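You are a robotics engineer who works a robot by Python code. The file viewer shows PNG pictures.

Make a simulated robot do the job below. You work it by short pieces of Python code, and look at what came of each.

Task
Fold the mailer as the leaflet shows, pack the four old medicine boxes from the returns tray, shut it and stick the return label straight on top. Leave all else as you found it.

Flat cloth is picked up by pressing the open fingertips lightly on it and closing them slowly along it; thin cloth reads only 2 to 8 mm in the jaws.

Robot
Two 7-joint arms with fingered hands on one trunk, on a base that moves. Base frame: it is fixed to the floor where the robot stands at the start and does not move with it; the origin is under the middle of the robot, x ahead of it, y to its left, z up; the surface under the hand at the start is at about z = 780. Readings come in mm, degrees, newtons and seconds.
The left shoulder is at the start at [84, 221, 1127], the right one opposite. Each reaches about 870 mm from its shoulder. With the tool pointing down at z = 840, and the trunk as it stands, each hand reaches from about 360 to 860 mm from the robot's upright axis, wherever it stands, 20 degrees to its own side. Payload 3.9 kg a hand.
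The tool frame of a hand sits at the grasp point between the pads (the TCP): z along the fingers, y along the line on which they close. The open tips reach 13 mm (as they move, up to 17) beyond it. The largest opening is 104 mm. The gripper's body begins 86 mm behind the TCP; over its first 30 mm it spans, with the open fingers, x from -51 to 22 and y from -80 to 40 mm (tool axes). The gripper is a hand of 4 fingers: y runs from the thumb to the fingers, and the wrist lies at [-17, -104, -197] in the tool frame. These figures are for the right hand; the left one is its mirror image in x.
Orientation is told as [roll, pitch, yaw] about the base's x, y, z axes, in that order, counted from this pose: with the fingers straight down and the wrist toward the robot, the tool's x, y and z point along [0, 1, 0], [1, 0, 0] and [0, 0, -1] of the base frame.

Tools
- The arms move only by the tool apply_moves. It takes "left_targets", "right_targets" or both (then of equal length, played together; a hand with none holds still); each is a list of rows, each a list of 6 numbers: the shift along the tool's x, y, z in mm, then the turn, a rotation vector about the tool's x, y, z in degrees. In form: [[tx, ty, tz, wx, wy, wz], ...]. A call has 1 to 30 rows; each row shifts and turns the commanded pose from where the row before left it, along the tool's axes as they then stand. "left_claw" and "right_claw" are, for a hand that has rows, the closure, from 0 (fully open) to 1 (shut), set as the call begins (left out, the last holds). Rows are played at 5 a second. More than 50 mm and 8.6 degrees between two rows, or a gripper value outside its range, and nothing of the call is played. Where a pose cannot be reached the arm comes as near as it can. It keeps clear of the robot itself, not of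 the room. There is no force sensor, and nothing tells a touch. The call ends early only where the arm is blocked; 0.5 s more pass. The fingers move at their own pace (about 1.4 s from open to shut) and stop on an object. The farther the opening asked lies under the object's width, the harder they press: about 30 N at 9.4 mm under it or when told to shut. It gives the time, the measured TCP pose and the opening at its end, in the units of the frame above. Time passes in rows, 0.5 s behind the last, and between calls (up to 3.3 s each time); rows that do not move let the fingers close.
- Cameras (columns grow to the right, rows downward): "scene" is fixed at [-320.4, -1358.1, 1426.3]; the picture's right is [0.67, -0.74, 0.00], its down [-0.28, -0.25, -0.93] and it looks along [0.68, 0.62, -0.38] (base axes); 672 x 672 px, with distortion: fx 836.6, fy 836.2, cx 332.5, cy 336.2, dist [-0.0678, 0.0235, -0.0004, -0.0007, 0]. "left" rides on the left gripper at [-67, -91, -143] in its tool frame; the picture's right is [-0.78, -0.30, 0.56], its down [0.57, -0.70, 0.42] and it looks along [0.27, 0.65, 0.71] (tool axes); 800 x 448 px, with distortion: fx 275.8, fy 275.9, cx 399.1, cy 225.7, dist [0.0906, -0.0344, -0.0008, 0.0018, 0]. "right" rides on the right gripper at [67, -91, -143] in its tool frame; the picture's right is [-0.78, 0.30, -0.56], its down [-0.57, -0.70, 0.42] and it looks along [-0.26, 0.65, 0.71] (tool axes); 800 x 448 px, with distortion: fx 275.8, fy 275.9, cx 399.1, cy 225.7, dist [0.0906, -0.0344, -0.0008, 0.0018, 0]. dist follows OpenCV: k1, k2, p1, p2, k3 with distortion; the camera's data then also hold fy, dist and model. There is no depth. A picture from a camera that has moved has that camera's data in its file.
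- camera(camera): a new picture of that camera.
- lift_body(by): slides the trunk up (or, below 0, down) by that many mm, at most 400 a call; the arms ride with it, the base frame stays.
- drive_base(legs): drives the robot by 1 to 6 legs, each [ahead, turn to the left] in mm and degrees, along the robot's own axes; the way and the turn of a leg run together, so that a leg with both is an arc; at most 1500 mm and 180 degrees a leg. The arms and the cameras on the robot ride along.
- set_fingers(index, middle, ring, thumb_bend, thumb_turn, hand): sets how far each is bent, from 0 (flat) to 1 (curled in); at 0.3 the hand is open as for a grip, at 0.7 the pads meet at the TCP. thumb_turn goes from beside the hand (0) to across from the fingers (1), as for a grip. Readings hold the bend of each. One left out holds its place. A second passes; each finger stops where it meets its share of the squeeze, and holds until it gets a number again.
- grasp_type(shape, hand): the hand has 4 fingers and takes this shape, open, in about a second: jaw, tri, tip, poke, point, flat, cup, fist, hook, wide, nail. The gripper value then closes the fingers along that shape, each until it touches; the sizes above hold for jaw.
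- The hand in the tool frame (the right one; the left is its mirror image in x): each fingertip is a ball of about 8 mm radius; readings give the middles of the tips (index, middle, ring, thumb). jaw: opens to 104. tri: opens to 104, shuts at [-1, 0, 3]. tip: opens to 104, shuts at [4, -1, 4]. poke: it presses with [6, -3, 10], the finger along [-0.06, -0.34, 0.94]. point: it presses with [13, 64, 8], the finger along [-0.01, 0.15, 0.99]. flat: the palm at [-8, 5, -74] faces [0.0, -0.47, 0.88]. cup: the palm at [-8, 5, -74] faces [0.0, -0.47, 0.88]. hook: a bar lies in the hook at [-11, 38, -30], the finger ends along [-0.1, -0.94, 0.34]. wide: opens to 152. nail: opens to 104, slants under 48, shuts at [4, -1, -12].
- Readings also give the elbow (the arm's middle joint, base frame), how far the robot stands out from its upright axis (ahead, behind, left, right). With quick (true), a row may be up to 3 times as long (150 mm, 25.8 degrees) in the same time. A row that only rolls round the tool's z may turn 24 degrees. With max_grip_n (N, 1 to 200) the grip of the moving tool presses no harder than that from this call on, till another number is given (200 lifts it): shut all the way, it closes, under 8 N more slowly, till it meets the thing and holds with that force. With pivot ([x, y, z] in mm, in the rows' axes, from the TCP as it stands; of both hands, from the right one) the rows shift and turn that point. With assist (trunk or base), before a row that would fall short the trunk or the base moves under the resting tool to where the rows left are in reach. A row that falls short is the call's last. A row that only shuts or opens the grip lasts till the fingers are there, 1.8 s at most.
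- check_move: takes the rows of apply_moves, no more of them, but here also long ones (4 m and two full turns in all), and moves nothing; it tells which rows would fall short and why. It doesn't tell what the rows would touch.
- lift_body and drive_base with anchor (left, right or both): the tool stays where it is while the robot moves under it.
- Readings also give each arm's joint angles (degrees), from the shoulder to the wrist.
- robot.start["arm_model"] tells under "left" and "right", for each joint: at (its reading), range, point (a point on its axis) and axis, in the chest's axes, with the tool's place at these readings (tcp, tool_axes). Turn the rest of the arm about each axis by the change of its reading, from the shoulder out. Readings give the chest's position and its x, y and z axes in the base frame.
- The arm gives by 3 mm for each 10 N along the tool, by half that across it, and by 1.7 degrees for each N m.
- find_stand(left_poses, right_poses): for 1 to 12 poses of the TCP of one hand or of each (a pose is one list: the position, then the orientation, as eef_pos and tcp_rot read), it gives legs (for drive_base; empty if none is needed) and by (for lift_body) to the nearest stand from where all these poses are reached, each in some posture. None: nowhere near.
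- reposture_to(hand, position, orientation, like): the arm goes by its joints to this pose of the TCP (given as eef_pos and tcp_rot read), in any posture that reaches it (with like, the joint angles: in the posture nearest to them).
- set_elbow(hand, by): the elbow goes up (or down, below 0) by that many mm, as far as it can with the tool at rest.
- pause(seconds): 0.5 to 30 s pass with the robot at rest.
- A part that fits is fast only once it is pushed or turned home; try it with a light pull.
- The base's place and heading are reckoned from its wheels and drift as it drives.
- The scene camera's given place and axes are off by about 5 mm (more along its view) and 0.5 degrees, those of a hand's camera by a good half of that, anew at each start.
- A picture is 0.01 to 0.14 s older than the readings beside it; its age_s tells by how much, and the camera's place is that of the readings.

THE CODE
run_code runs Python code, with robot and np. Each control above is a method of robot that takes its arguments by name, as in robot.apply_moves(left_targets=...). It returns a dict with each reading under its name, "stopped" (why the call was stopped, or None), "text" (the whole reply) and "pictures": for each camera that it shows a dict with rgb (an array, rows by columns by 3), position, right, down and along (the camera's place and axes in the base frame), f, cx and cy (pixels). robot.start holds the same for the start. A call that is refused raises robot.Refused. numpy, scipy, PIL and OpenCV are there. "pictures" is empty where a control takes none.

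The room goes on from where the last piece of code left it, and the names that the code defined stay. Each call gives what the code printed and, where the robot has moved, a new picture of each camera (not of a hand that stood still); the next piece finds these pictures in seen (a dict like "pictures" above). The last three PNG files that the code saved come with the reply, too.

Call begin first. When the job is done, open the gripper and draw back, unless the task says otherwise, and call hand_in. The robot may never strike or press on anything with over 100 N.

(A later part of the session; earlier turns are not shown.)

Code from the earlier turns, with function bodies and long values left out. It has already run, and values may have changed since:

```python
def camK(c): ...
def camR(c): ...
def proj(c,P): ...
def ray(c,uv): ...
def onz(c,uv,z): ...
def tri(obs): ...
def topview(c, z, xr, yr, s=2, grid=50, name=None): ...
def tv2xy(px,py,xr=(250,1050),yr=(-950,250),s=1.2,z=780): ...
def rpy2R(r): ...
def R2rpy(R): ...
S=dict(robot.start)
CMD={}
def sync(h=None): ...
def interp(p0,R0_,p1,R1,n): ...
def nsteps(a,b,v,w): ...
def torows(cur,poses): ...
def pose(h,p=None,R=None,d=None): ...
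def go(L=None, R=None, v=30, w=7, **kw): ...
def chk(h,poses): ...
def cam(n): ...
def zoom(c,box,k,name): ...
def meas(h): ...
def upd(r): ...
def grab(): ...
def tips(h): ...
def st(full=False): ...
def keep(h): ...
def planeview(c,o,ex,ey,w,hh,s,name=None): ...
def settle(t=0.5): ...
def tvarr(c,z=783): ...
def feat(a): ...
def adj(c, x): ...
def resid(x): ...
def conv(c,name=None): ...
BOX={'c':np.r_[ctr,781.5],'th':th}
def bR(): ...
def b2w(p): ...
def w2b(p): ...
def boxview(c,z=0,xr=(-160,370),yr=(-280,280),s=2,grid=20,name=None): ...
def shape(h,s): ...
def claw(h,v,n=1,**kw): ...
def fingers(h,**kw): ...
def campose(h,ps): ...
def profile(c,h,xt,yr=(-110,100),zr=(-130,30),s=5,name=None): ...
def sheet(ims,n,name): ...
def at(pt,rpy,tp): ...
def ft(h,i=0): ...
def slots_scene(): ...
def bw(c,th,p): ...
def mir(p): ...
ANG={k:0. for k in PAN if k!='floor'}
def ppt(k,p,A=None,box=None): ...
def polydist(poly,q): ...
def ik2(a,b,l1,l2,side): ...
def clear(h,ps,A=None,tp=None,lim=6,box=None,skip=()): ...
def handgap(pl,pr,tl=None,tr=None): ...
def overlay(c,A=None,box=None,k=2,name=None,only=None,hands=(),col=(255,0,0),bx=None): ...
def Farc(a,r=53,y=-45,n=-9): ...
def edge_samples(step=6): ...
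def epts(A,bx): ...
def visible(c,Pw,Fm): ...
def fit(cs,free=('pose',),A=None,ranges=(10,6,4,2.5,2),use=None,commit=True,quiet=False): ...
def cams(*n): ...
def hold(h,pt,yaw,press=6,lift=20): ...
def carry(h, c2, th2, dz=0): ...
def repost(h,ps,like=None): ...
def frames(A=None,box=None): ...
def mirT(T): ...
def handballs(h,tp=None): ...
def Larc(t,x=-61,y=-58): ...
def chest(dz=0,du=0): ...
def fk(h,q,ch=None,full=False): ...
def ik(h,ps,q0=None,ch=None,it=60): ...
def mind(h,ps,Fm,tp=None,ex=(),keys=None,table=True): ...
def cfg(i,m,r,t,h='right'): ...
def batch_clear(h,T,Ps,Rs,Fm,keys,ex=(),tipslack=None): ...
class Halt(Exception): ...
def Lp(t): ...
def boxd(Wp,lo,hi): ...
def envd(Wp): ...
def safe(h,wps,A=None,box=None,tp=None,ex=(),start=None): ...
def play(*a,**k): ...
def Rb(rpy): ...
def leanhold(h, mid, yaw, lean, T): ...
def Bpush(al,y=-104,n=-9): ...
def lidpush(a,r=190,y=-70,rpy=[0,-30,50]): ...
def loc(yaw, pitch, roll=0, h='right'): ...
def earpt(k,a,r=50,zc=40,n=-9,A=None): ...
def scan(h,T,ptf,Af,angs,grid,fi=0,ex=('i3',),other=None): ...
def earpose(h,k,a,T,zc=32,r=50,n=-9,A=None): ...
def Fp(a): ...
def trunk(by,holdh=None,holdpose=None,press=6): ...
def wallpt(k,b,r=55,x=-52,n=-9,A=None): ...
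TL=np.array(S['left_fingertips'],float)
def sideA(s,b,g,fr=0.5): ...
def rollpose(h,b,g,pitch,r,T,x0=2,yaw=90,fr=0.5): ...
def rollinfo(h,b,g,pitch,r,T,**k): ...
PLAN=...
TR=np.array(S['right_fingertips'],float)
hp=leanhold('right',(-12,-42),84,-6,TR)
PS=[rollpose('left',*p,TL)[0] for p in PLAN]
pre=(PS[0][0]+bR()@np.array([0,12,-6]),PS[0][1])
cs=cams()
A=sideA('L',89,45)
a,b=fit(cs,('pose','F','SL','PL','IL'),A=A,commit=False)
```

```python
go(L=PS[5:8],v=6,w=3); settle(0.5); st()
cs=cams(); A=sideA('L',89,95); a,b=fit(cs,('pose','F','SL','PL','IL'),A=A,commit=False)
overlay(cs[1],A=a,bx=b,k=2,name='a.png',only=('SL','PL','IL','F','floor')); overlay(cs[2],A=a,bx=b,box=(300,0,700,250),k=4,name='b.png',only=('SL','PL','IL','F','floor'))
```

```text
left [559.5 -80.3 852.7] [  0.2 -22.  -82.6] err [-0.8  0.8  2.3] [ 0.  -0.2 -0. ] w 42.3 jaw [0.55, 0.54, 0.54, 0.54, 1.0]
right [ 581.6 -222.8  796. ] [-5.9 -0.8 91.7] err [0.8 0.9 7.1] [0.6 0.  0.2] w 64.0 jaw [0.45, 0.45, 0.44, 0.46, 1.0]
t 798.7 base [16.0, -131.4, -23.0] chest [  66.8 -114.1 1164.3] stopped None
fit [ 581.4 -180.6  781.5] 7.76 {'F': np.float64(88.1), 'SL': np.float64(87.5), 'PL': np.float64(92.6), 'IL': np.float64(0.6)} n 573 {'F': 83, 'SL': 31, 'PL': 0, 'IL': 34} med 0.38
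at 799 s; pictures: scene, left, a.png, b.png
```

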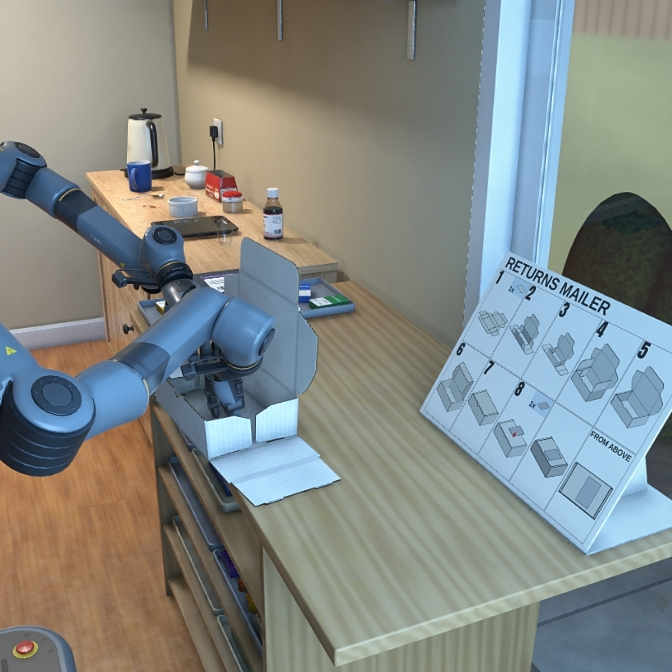

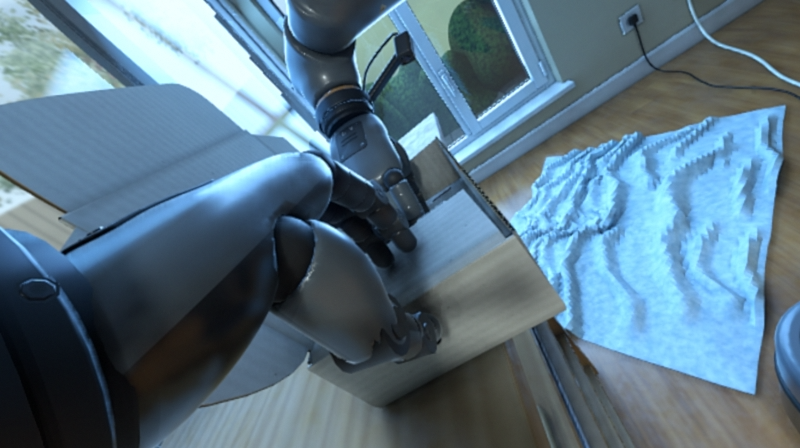

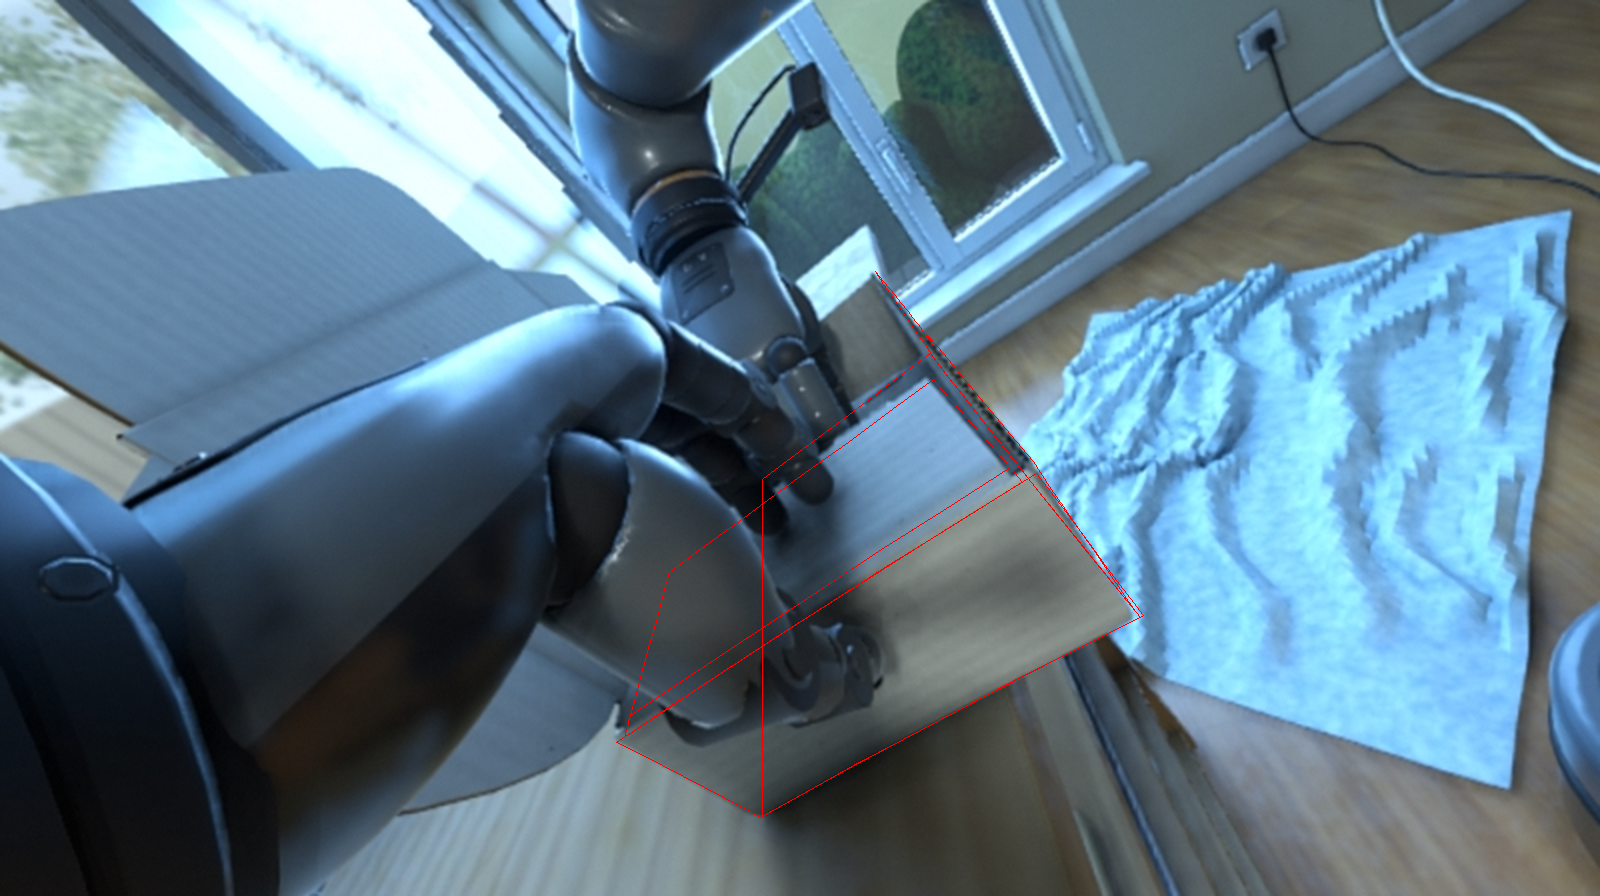

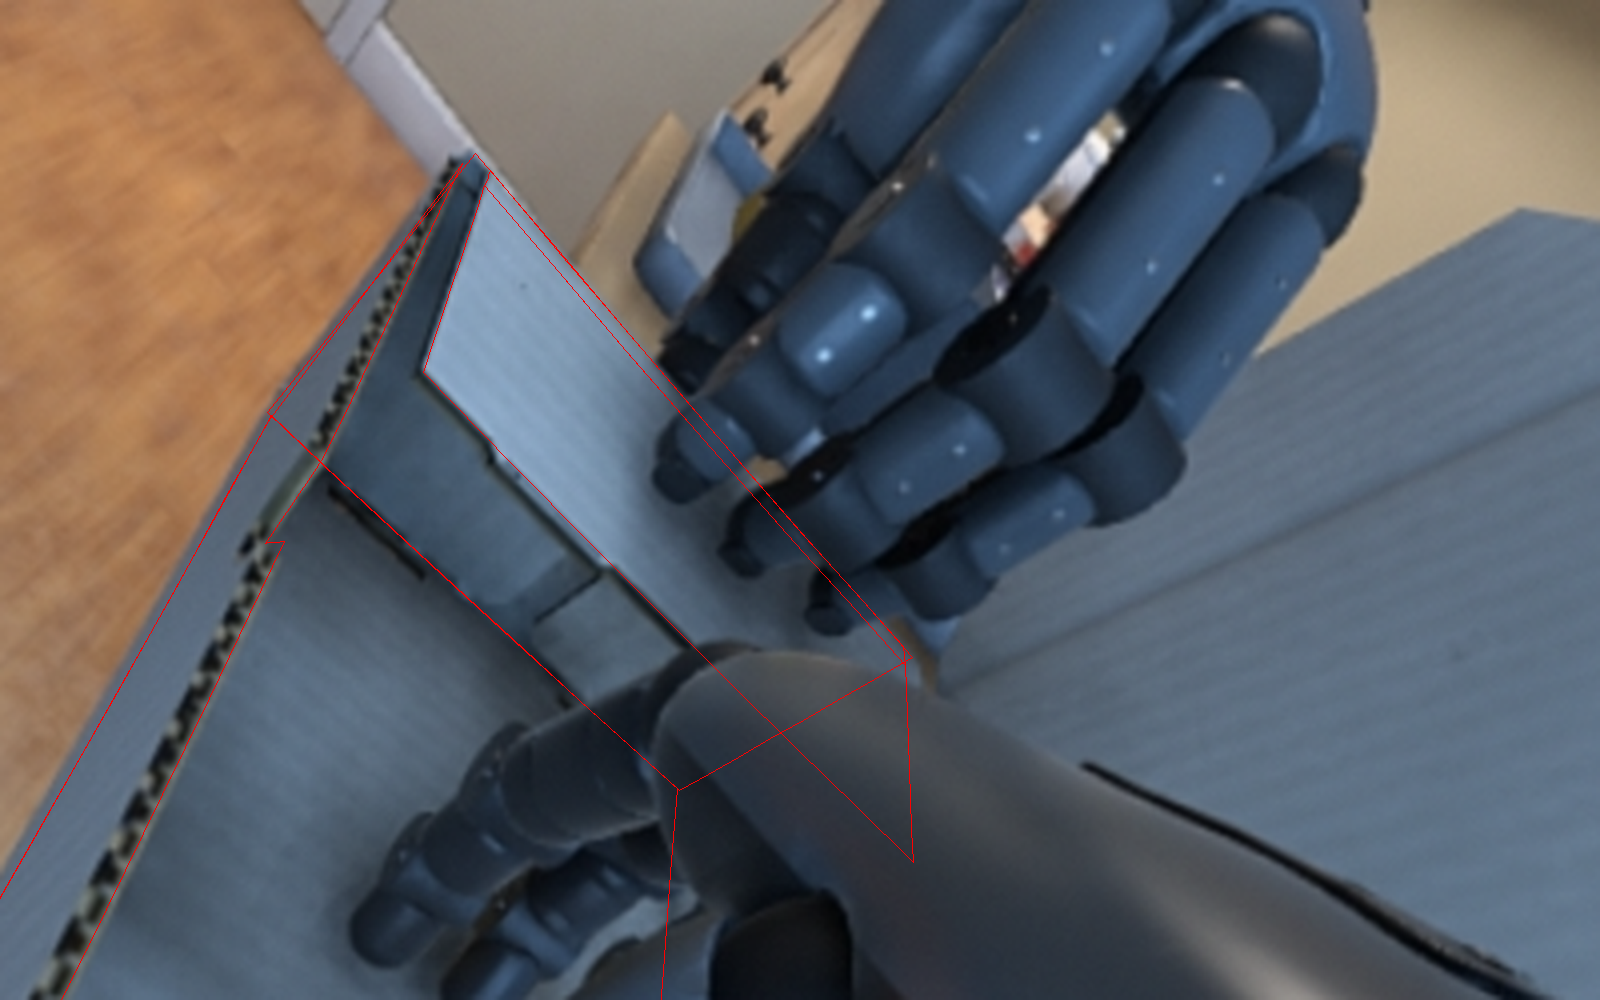

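```python
BOX.update(b)
def sideA(s,b,g,fr=None): return {**ANG,'S'+s:b,'P'+s:min(g,90),'I'+s:max(g-90,0)}
PL2=[(89,105,-20,36),(89,120,-10,38),(89,135,-3,43),(89,147,0,50)]
PS2=[rollinfo('left',*p,TL) for p in PL2]
print([handgap(p,hp,TL,TR) for p in PS2])
go(L=PS2,v=5,w=3); settle(0.5); st()
cs=cams(); A=sideA('L',88,142); a,b=fit(cs,('pose','F','SL','PL','IL'),A=A,commit=False)
overlay(cs[1],A=a,bx=b,k=2,name='a.png',only=('SL','PL','IL','F','floor')); overlay(cs[2],A=a,bx=b,box=(300,0,700,250),k=4,name='b.png',only=('SL','PL','IL','F','floor'))
```

```text
89 105 -20 36 i3 (3.2, 'SL', 't3') thumbI 17.5 mid [ 2. 73. 68.] th [ -9. 128.  50.]
89 120 -10 38 i3 (5.0, 'SL', 't3') thumbI 18.7 mid [ 2. 72. 58.] th [ -9. 130.  49.]
89 135 -3 43 i3 (6.0, 'SL', 't3') thumbI 18.0 mid [ 2. 72. 45.] th [ -9. 131.  44.]
89 147 0 50 i3 (7.7, 'SL', 't3') thumbI 15.3 mid [ 2. 74. 32.] th [ -9. 133.  34.]
[(40.0, 'm2', 'm1'), (31.9, 'm2', 'm1'), (25.8, 'm2', 'm1'), (20.5, 'm1', 'm1')]
left [556.8 -78.5 820.9] [  0.3   0.  -82.3] err [-2.3  1.   2.8] [ 0.  -0.3 -0.1] w 42.0 jaw [0.54, 0.54, 0.54, 0.54, 1.0]
right [ 581.7 -222.9  796. ] [-5.9 -0.8 91.6] err [0.9 0.8 7.1] [0.6 0.  0.1] w 64.0 jaw [0.45, 0.45, 0.44, 0.46, 1.0]
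t 802.0 base [16.0, -131.4, -23.0] chest [  66.8 -114.3 1164.2] stopped None
fit [ 580.8 -181.4  781.5] 7.78 {'F': np.float64(87.5), 'SL': np.float64(89.7), 'PL': np.float64(136.5), 'IL': np.float64(2.2)} n 529 {'F': 86, 'SL': 29, 'PL': 0, 'IL': 33} med 0.3
at 802 s; pictures: scene, left, a.png, b.png
```

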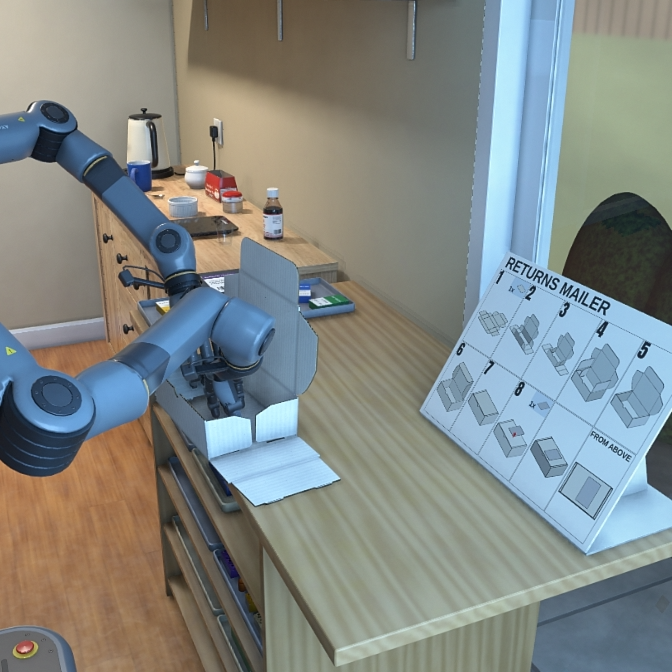

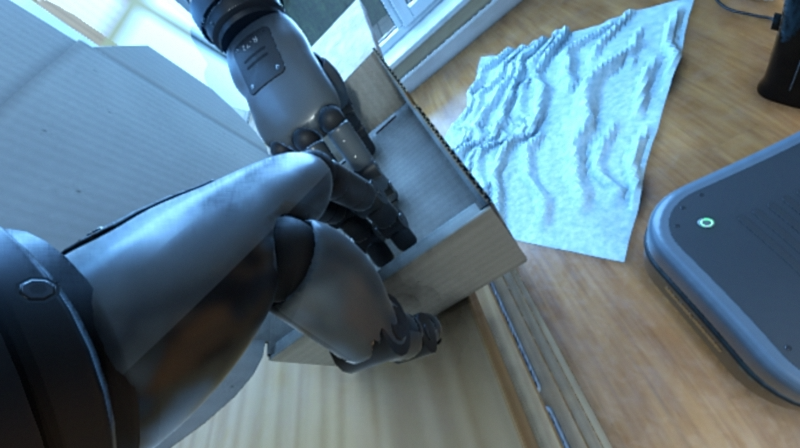

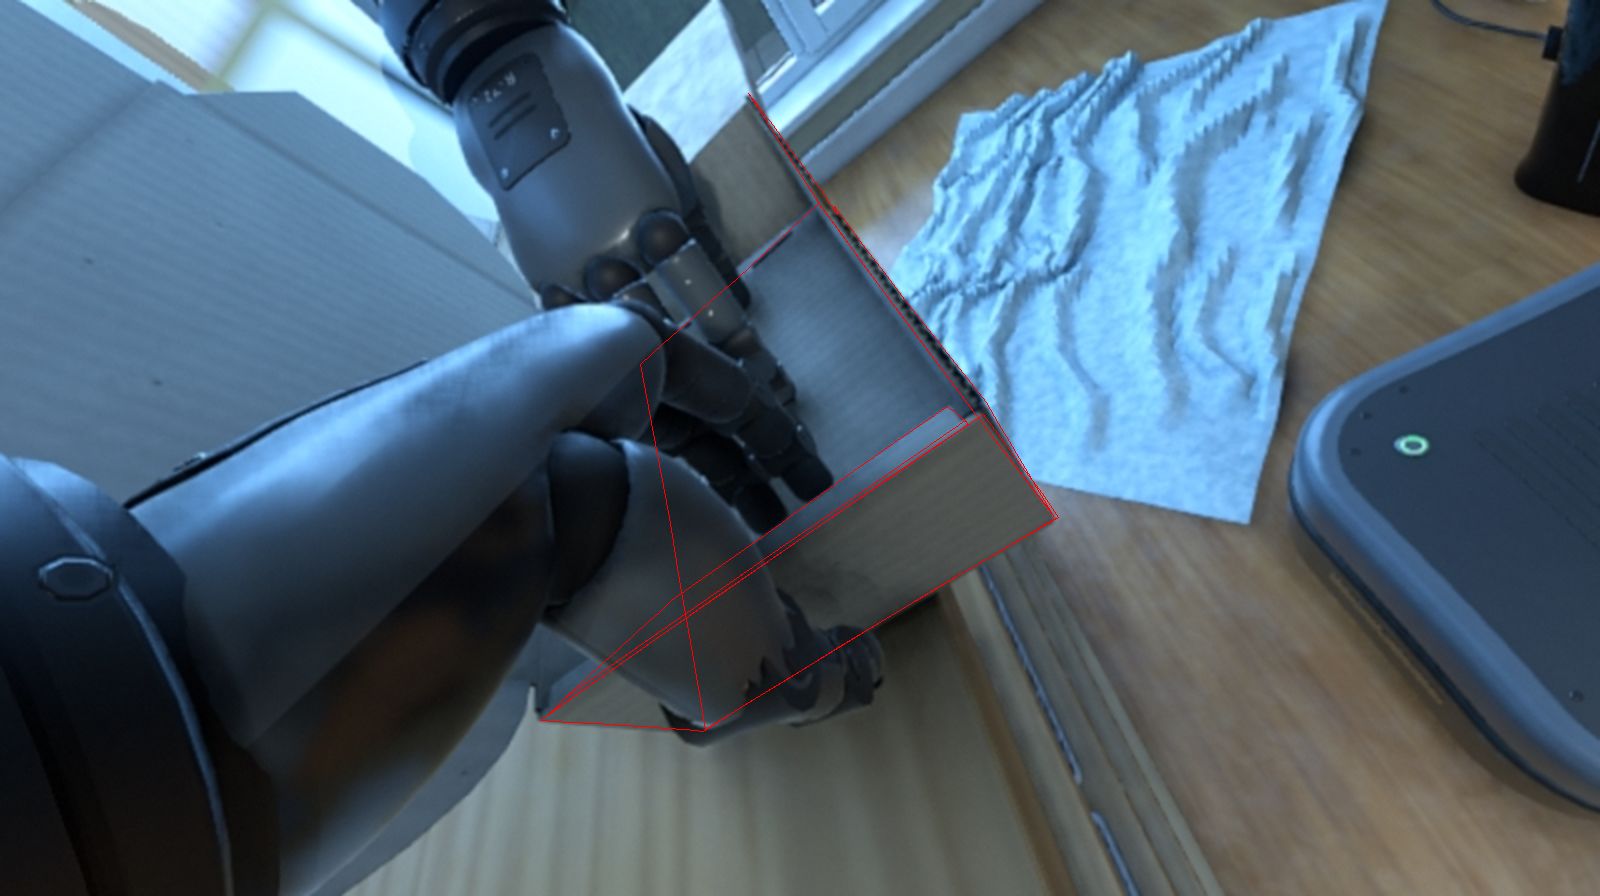

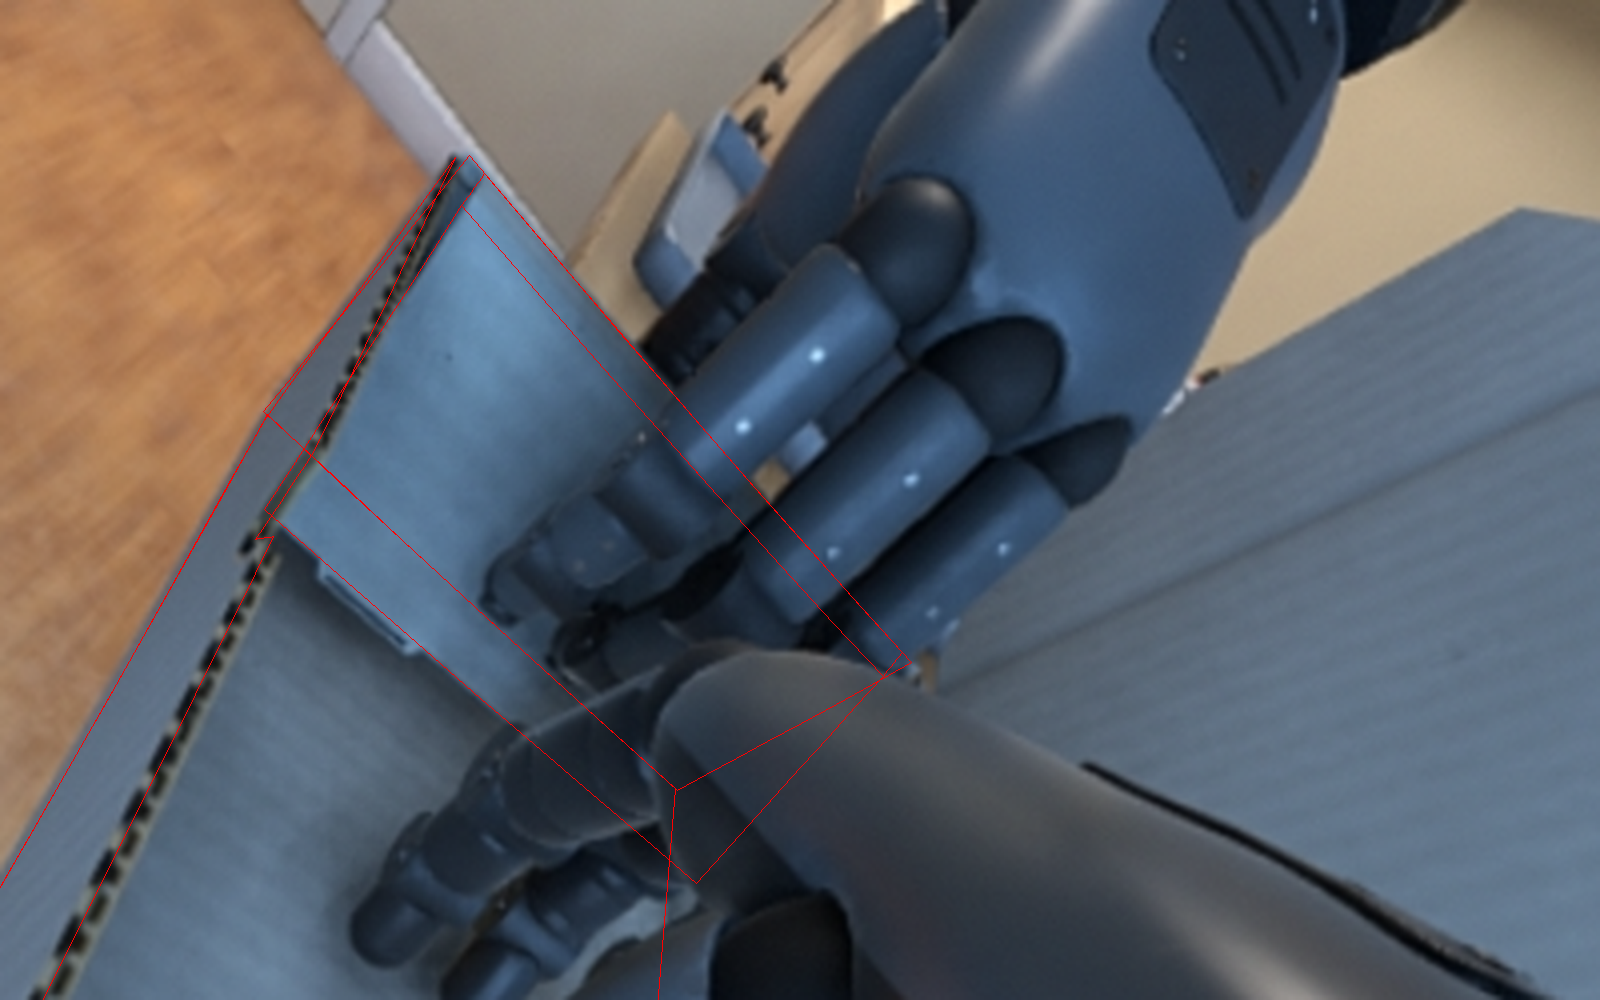

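```python
Rp=loc(90,0,0,'left')
def pinch(h,yc,z,x=-8): 
    sg=1 if h=='left' else -1
    return (b2w([x,sg*yc,z]),loc(90,0,0,h))
print(w2b(CMD['left'][0]), w2b(meas('left')[0]))
go(L=pinch('left',101,30),v=4,left_claw=0.7,max_grip_n=25); settle(0.5)
print(w2b(tips('left')).round(1).tolist())
go(L=pinch('left',106,27),v=3,left_claw=0.8); settle(0.8); st()
print(w2b(tips('left')).round(1).tolist())
cs=cams(); A={**ANG,'SL':89,'PL':150,'IL':5}; a,b=fit(cs,('pose','F','SL','PL','IL'),A=A,commit=False)
zoom(cs[2],(300,0,700,250),4,'b.png'); zoom(cs[1],(300,100,600,350),4,'a.png')
```

```text
[ -8.4 103.2  36.6] [-10.6 104.4  39.4]
[[-17.5, 79.2, 27.8], [2.6, 79.7, 29.3], [23.2, 80.3, 31.7], [-9.1, 122.4, 30.0]]
left [558.6 -76.1 813.1] [  0.3  -0.1 -82.1] err [-0.5  0.6  4.6] [-0.1 -0.3  0.1] w 24.0 jaw [0.61, 0.61, 0.61, 0.62, 1.0]
right [ 581.7 -222.9  796. ] [-6.  -0.7 91.6] err [0.9 0.8 7.1] [ 0.5 -0.1  0.1] w 64.0 jaw [0.45, 0.45, 0.44, 0.46, 1.0]
t 805.2 base [16.0, -131.4, -23.0] chest [  66.5 -114.3 1164.3] stopped None
[[-17.8, 87.0, 28.2], [2.9, 86.3, 28.4], [22.7, 86.7, 31.9], [-7.5, 123.1, 29.8]]
fit [ 581.1 -180.8  781.5] 7.84 {'F': np.float64(88.1), 'SL': np.float64(88.2), 'PL': np.float64(132.6), 'IL': np.float64(22.8)} n 504 {'F': 82, 'SL': 30, 'PL': 0, 'IL': 17} med 0.3
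at 805 s; pictures: scene, left, b.png, a.png
```

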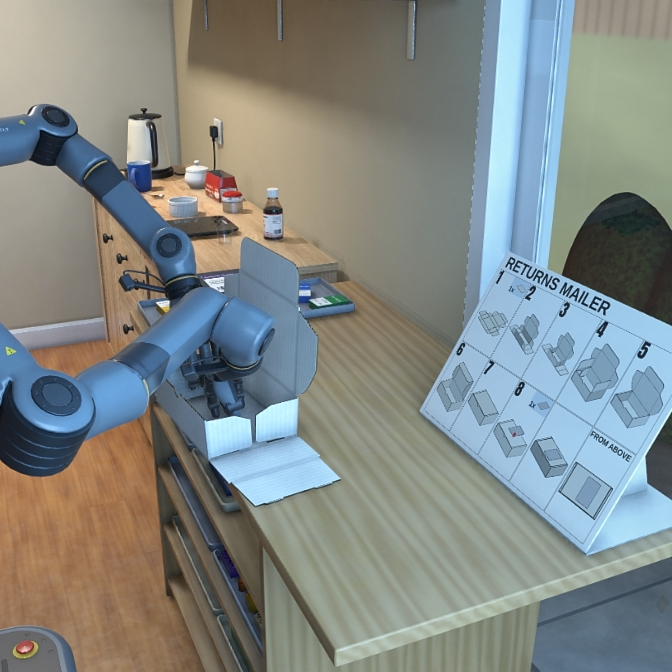

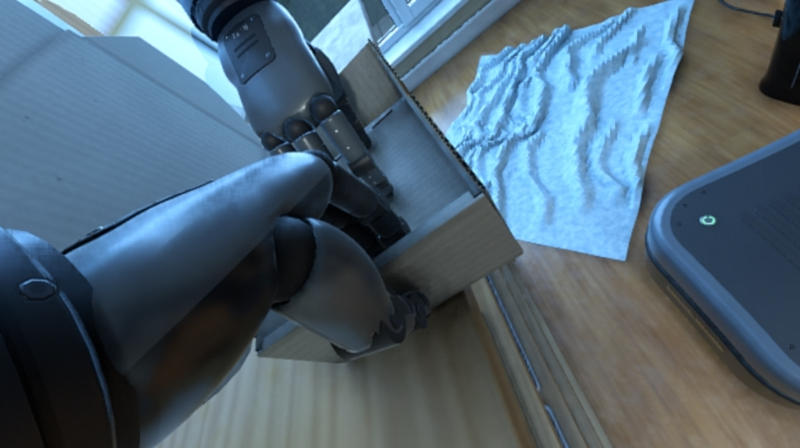

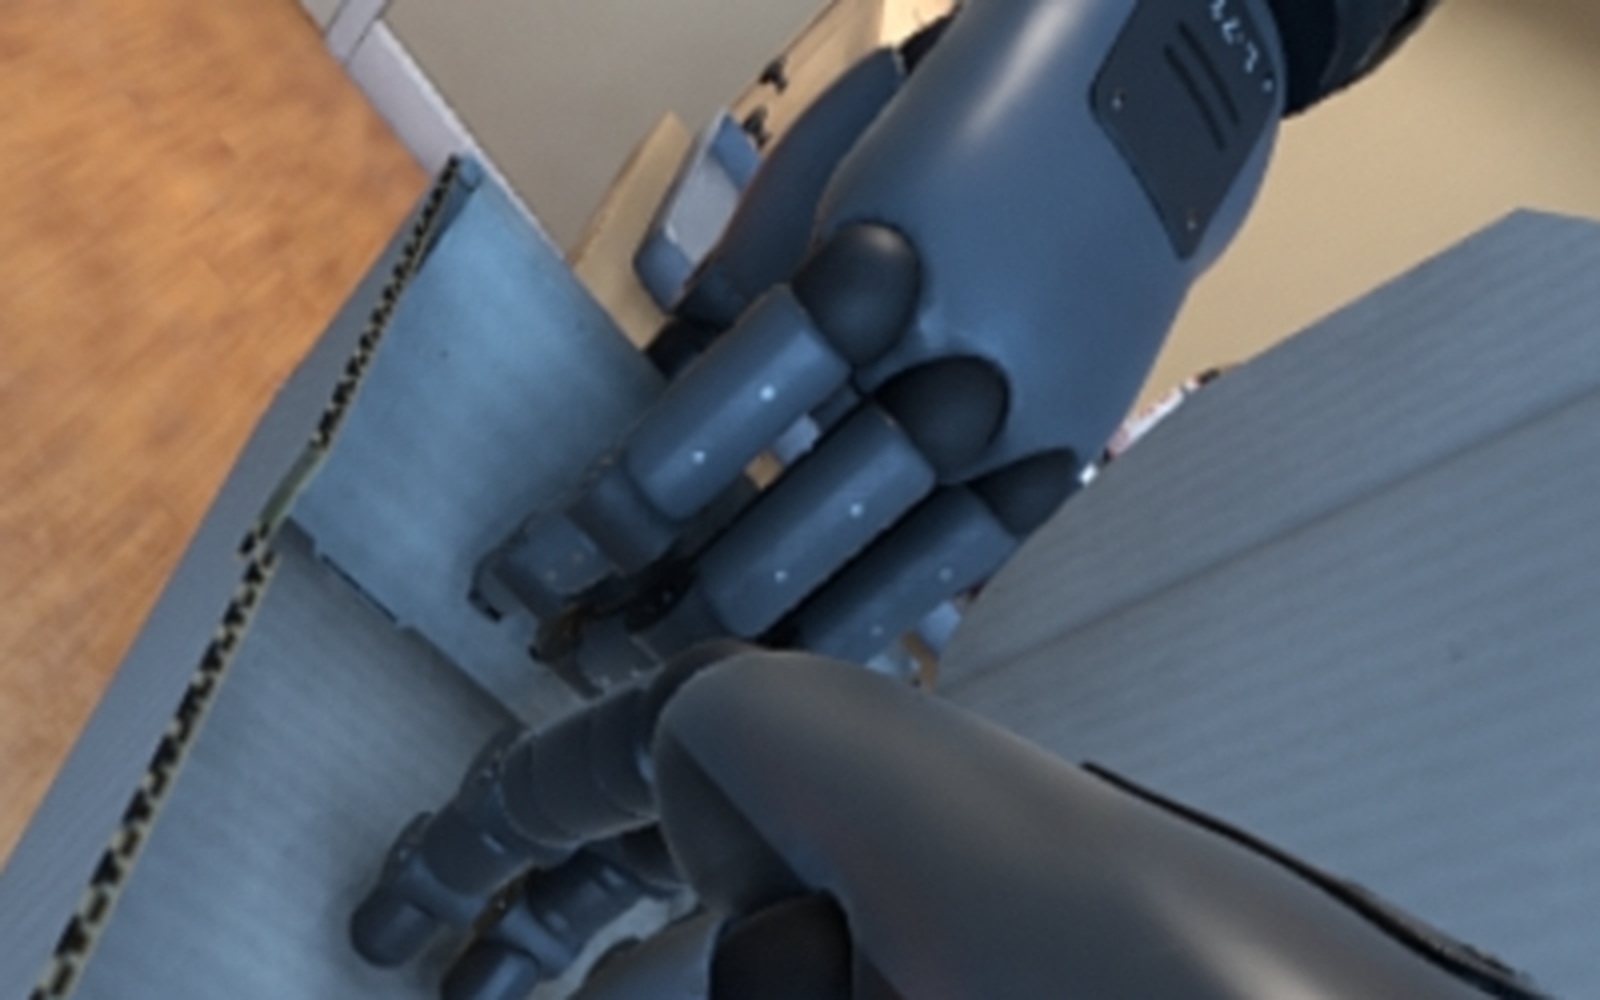

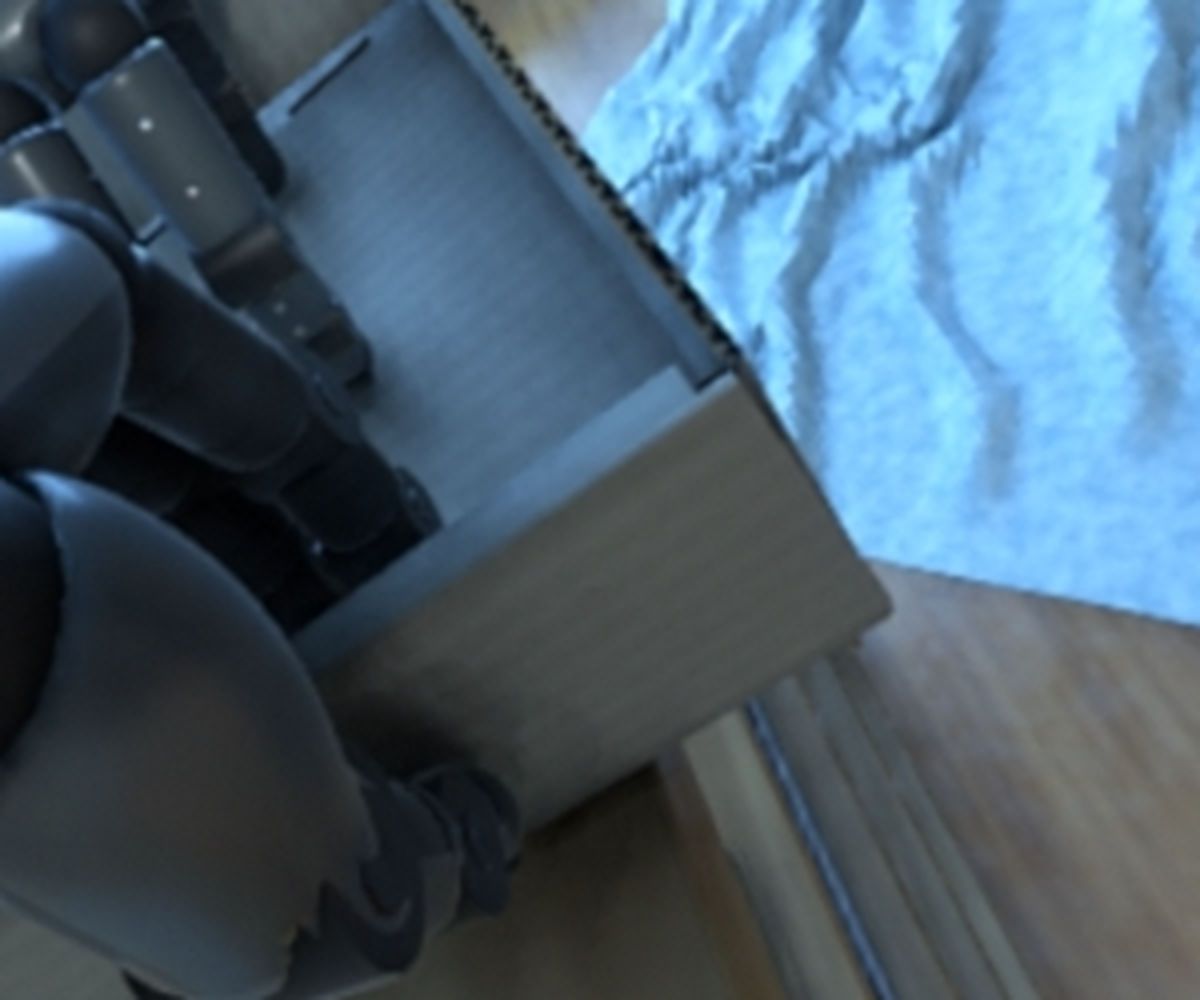

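```python
go(L=pinch('left',109,27),v=2,left_claw=0.9); settle(0.8)
print(w2b(tips('left')).round(1).tolist()); c1=cam('right')
go(L=pinch('left',111,27),v=2,left_claw=1.0); settle(1.5); st()
print(w2b(tips('left')).round(1).tolist())
cs=cams()
zoom(c1,(330,20,550,210),5,'c.png');zoom(cs[2],(330,20,550,210),5,'b.png'); zoom(cs[1],(300,100,600,350),4,'a.png')
```

```text
[[-16.1, 88.6, 28.0], [3.6, 87.3, 27.9], [24.6, 88.7, 31.4], [-7.4, 121.5, 29.7]]
left [558.1 -72.8 812.2] [  0.4  -0.2 -82.4] err [-0.4 -1.1  3.7] [-0.1 -0.4 -0.2] w 20.2 jaw [0.62, 0.62, 0.62, 0.64, 1.0]
right [ 581.9 -222.5  796. ] [-5.9 -0.6 91.8] err [1.1 1.2 7.1] [0.4 0.  0.3] w 64.1 jaw [0.44, 0.45, 0.44, 0.46, 1.0]
t 808.8 base [16.0, -131.4, -23.0] chest [  66.1 -114.1 1162.7] stopped None
[[-16.2, 90.9, 27.6], [3.0, 91.1, 28.1], [22.3, 91.4, 31.3], [-8.2, 122.1, 29.2]]
at 810 s; pictures: scene, left, c.png, b.png, a.png
```

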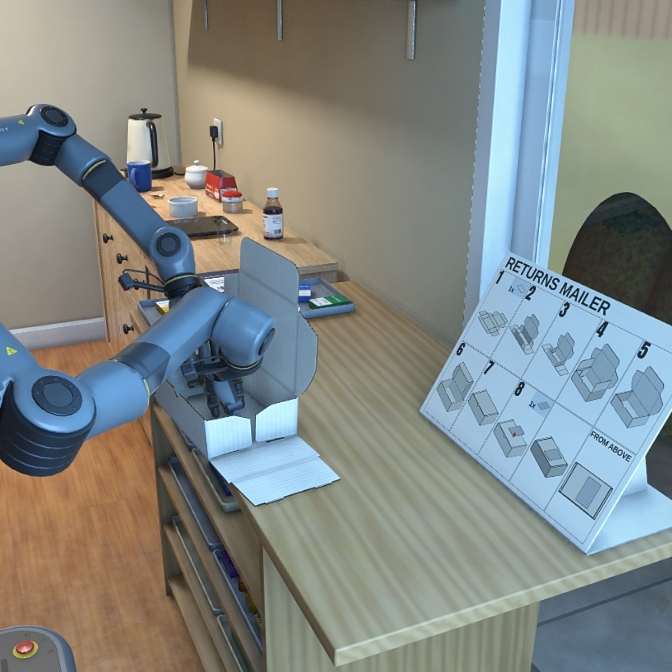

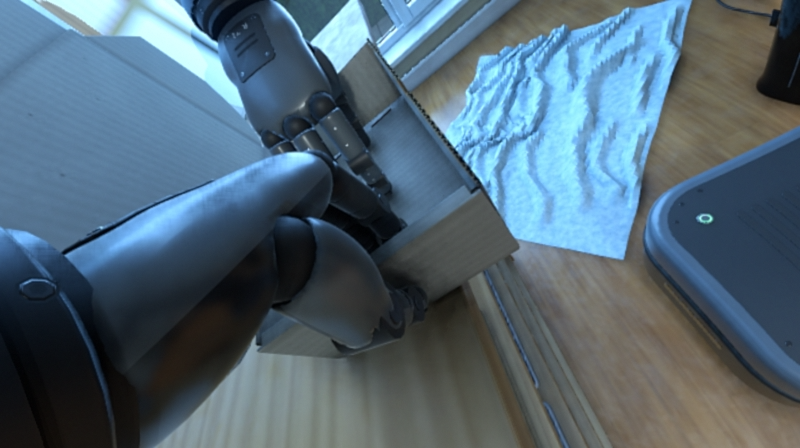

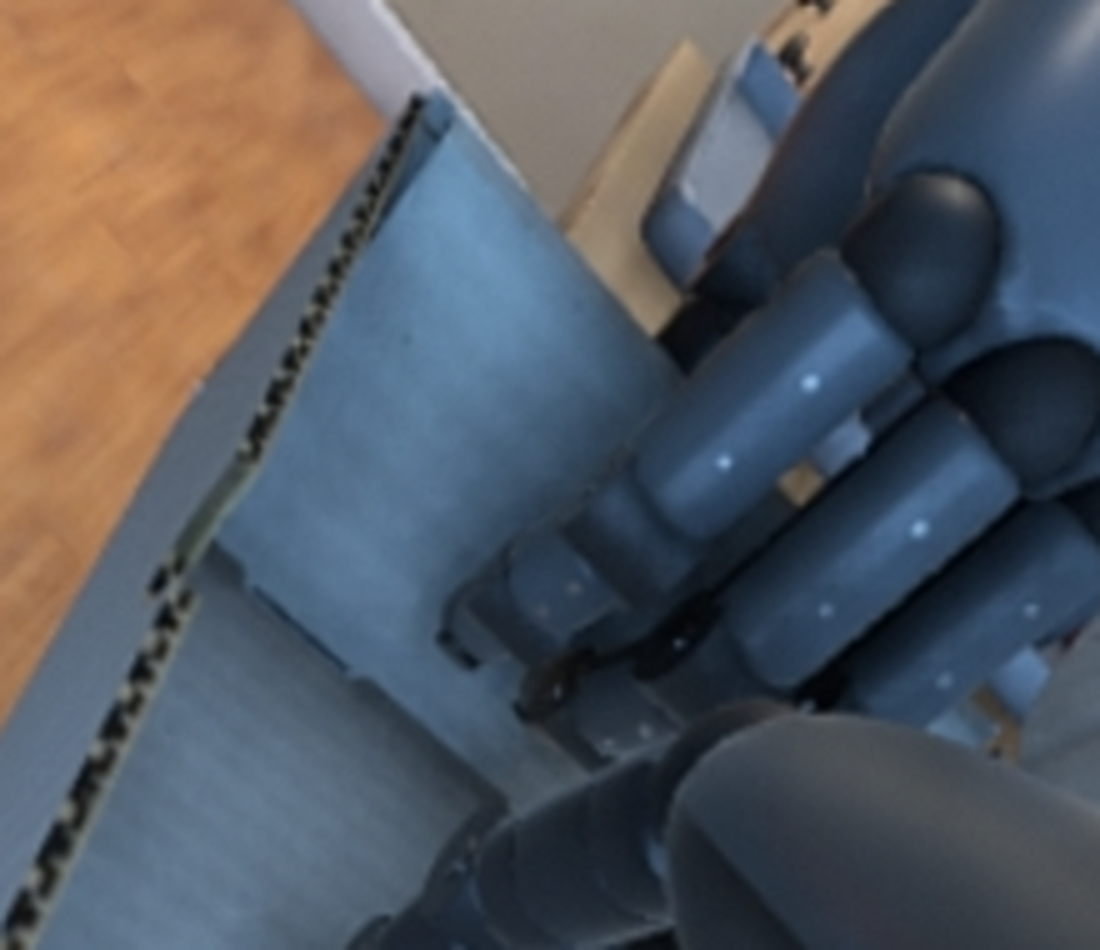

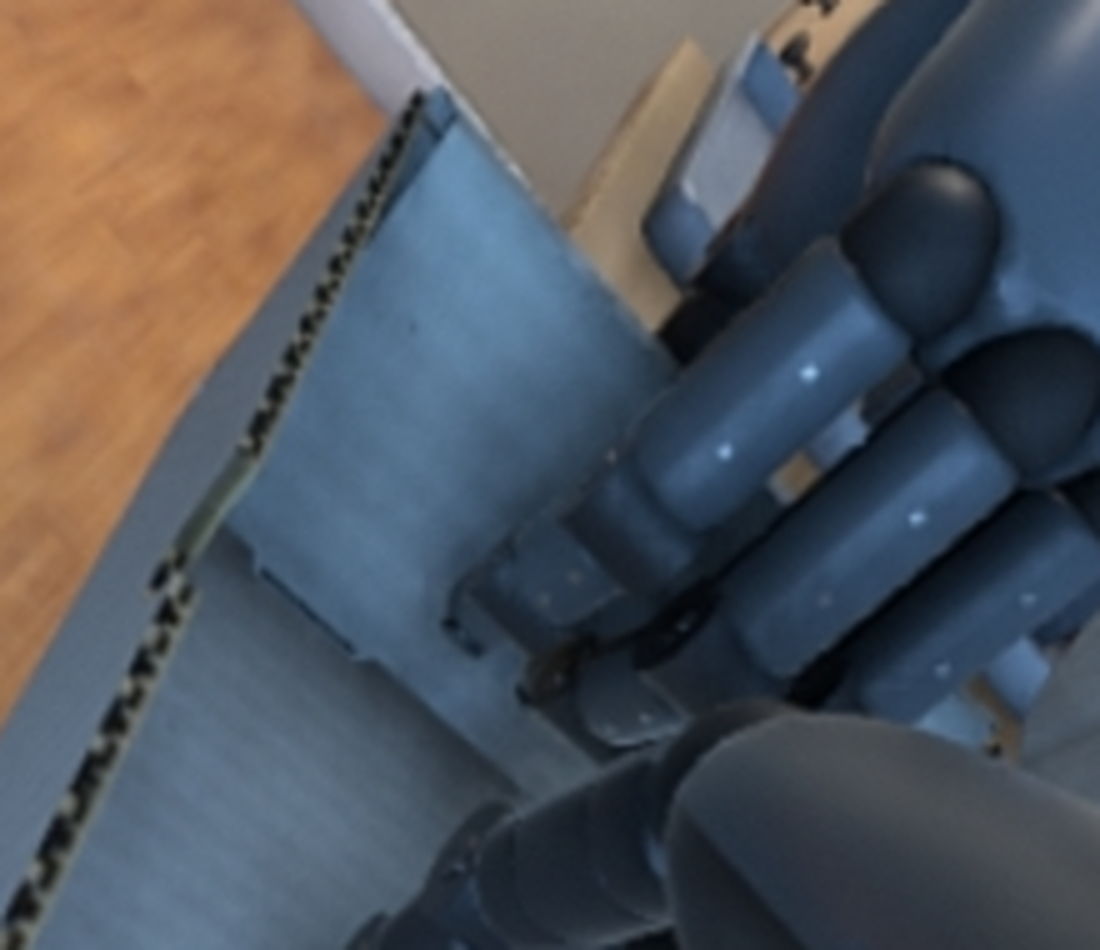

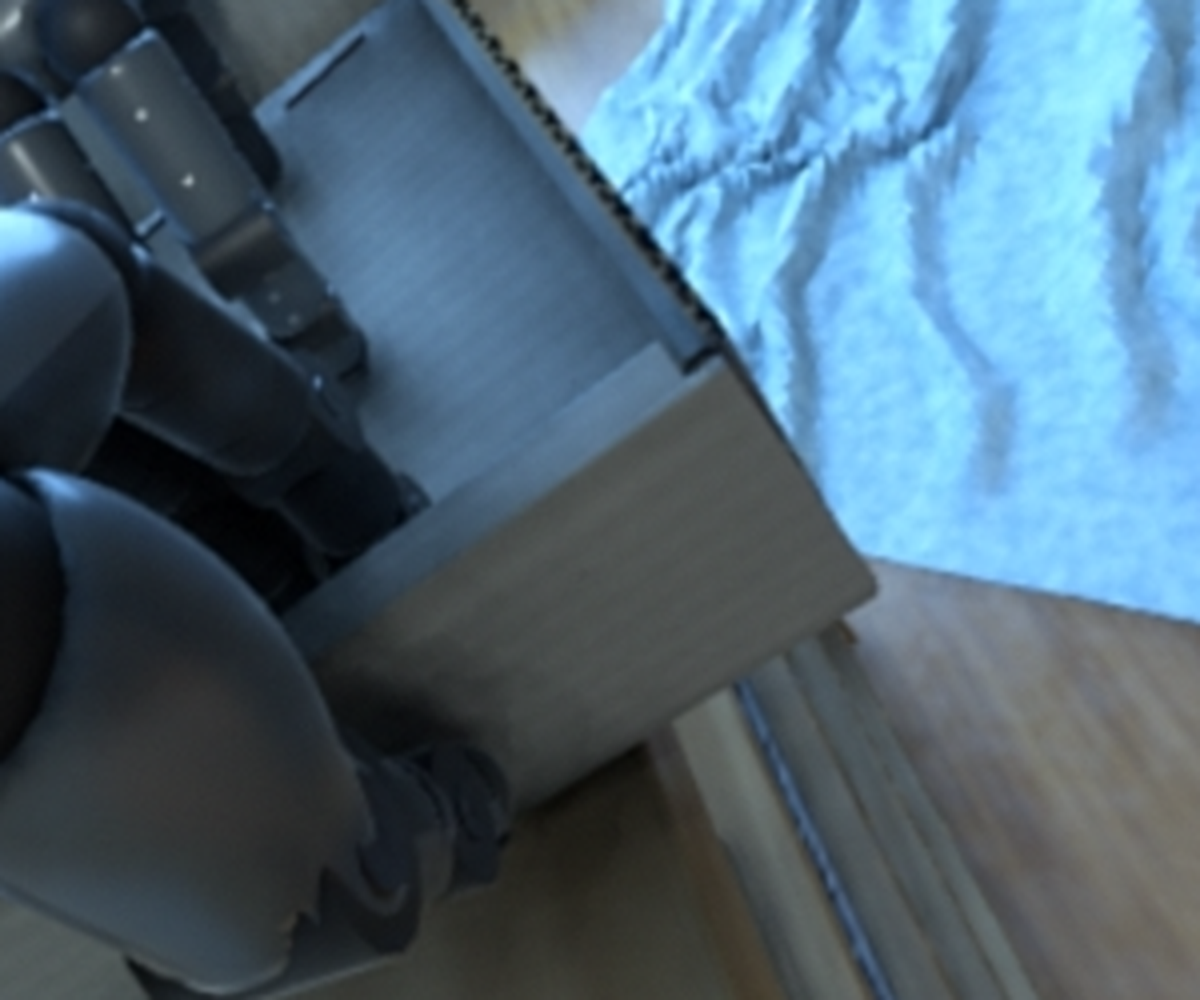

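```python
go(L=pinch('left',111,33),v=2,left_claw=1.0,max_grip_n=200); settle(2); st()
print(w2b(tips('left')).round(1).tolist())
cs=cams(); A={**ANG,'SL':89,'PL':120,'IL':45}; a,b=fit(cs,('pose','F','SL','PL','IL'),A=A,commit=False)
zoom(cs[2],(330,20,550,210),5,'b.png'); zoom(cs[1],(300,100,600,350),4,'a.png')
```

```text
left [557.7 -70.8 813.9] [  0.1   0.1 -82.3] err [-0.8  0.9 -0.6] [ 0.1 -0.1 -0.1] w 11.1 jaw [0.69, 0.68, 0.67, 0.67, 1.0]
right [ 581.  -221.7  796.4] [-5.9 -0.9 91.6] err [0.2 2.  7.5] [0.7 0.  0.1] w 64.4 jaw [0.45, 0.45, 0.44, 0.46, 0.99]
t 812.9 base [16.0, -131.4, -23.0] chest [  69.  -113.7 1162.9] stopped None
[[-16.0, 99.3, 29.9], [2.4, 99.4, 29.1], [22.0, 100.2, 33.3], [-8.4, 120.1, 32.0]]
fit [ 582.1 -181.7  781.5] 7.53 {'F': np.float64(87.6), 'SL': np.float64(88.3), 'PL': np.float64(47.3), 'IL': np.float64(123.2)} n 509 {'F': 86, 'SL': 29, 'PL': 0, 'IL': 21} med 0.35
at 813 s; pictures: scene, left, b.png, a.png
```

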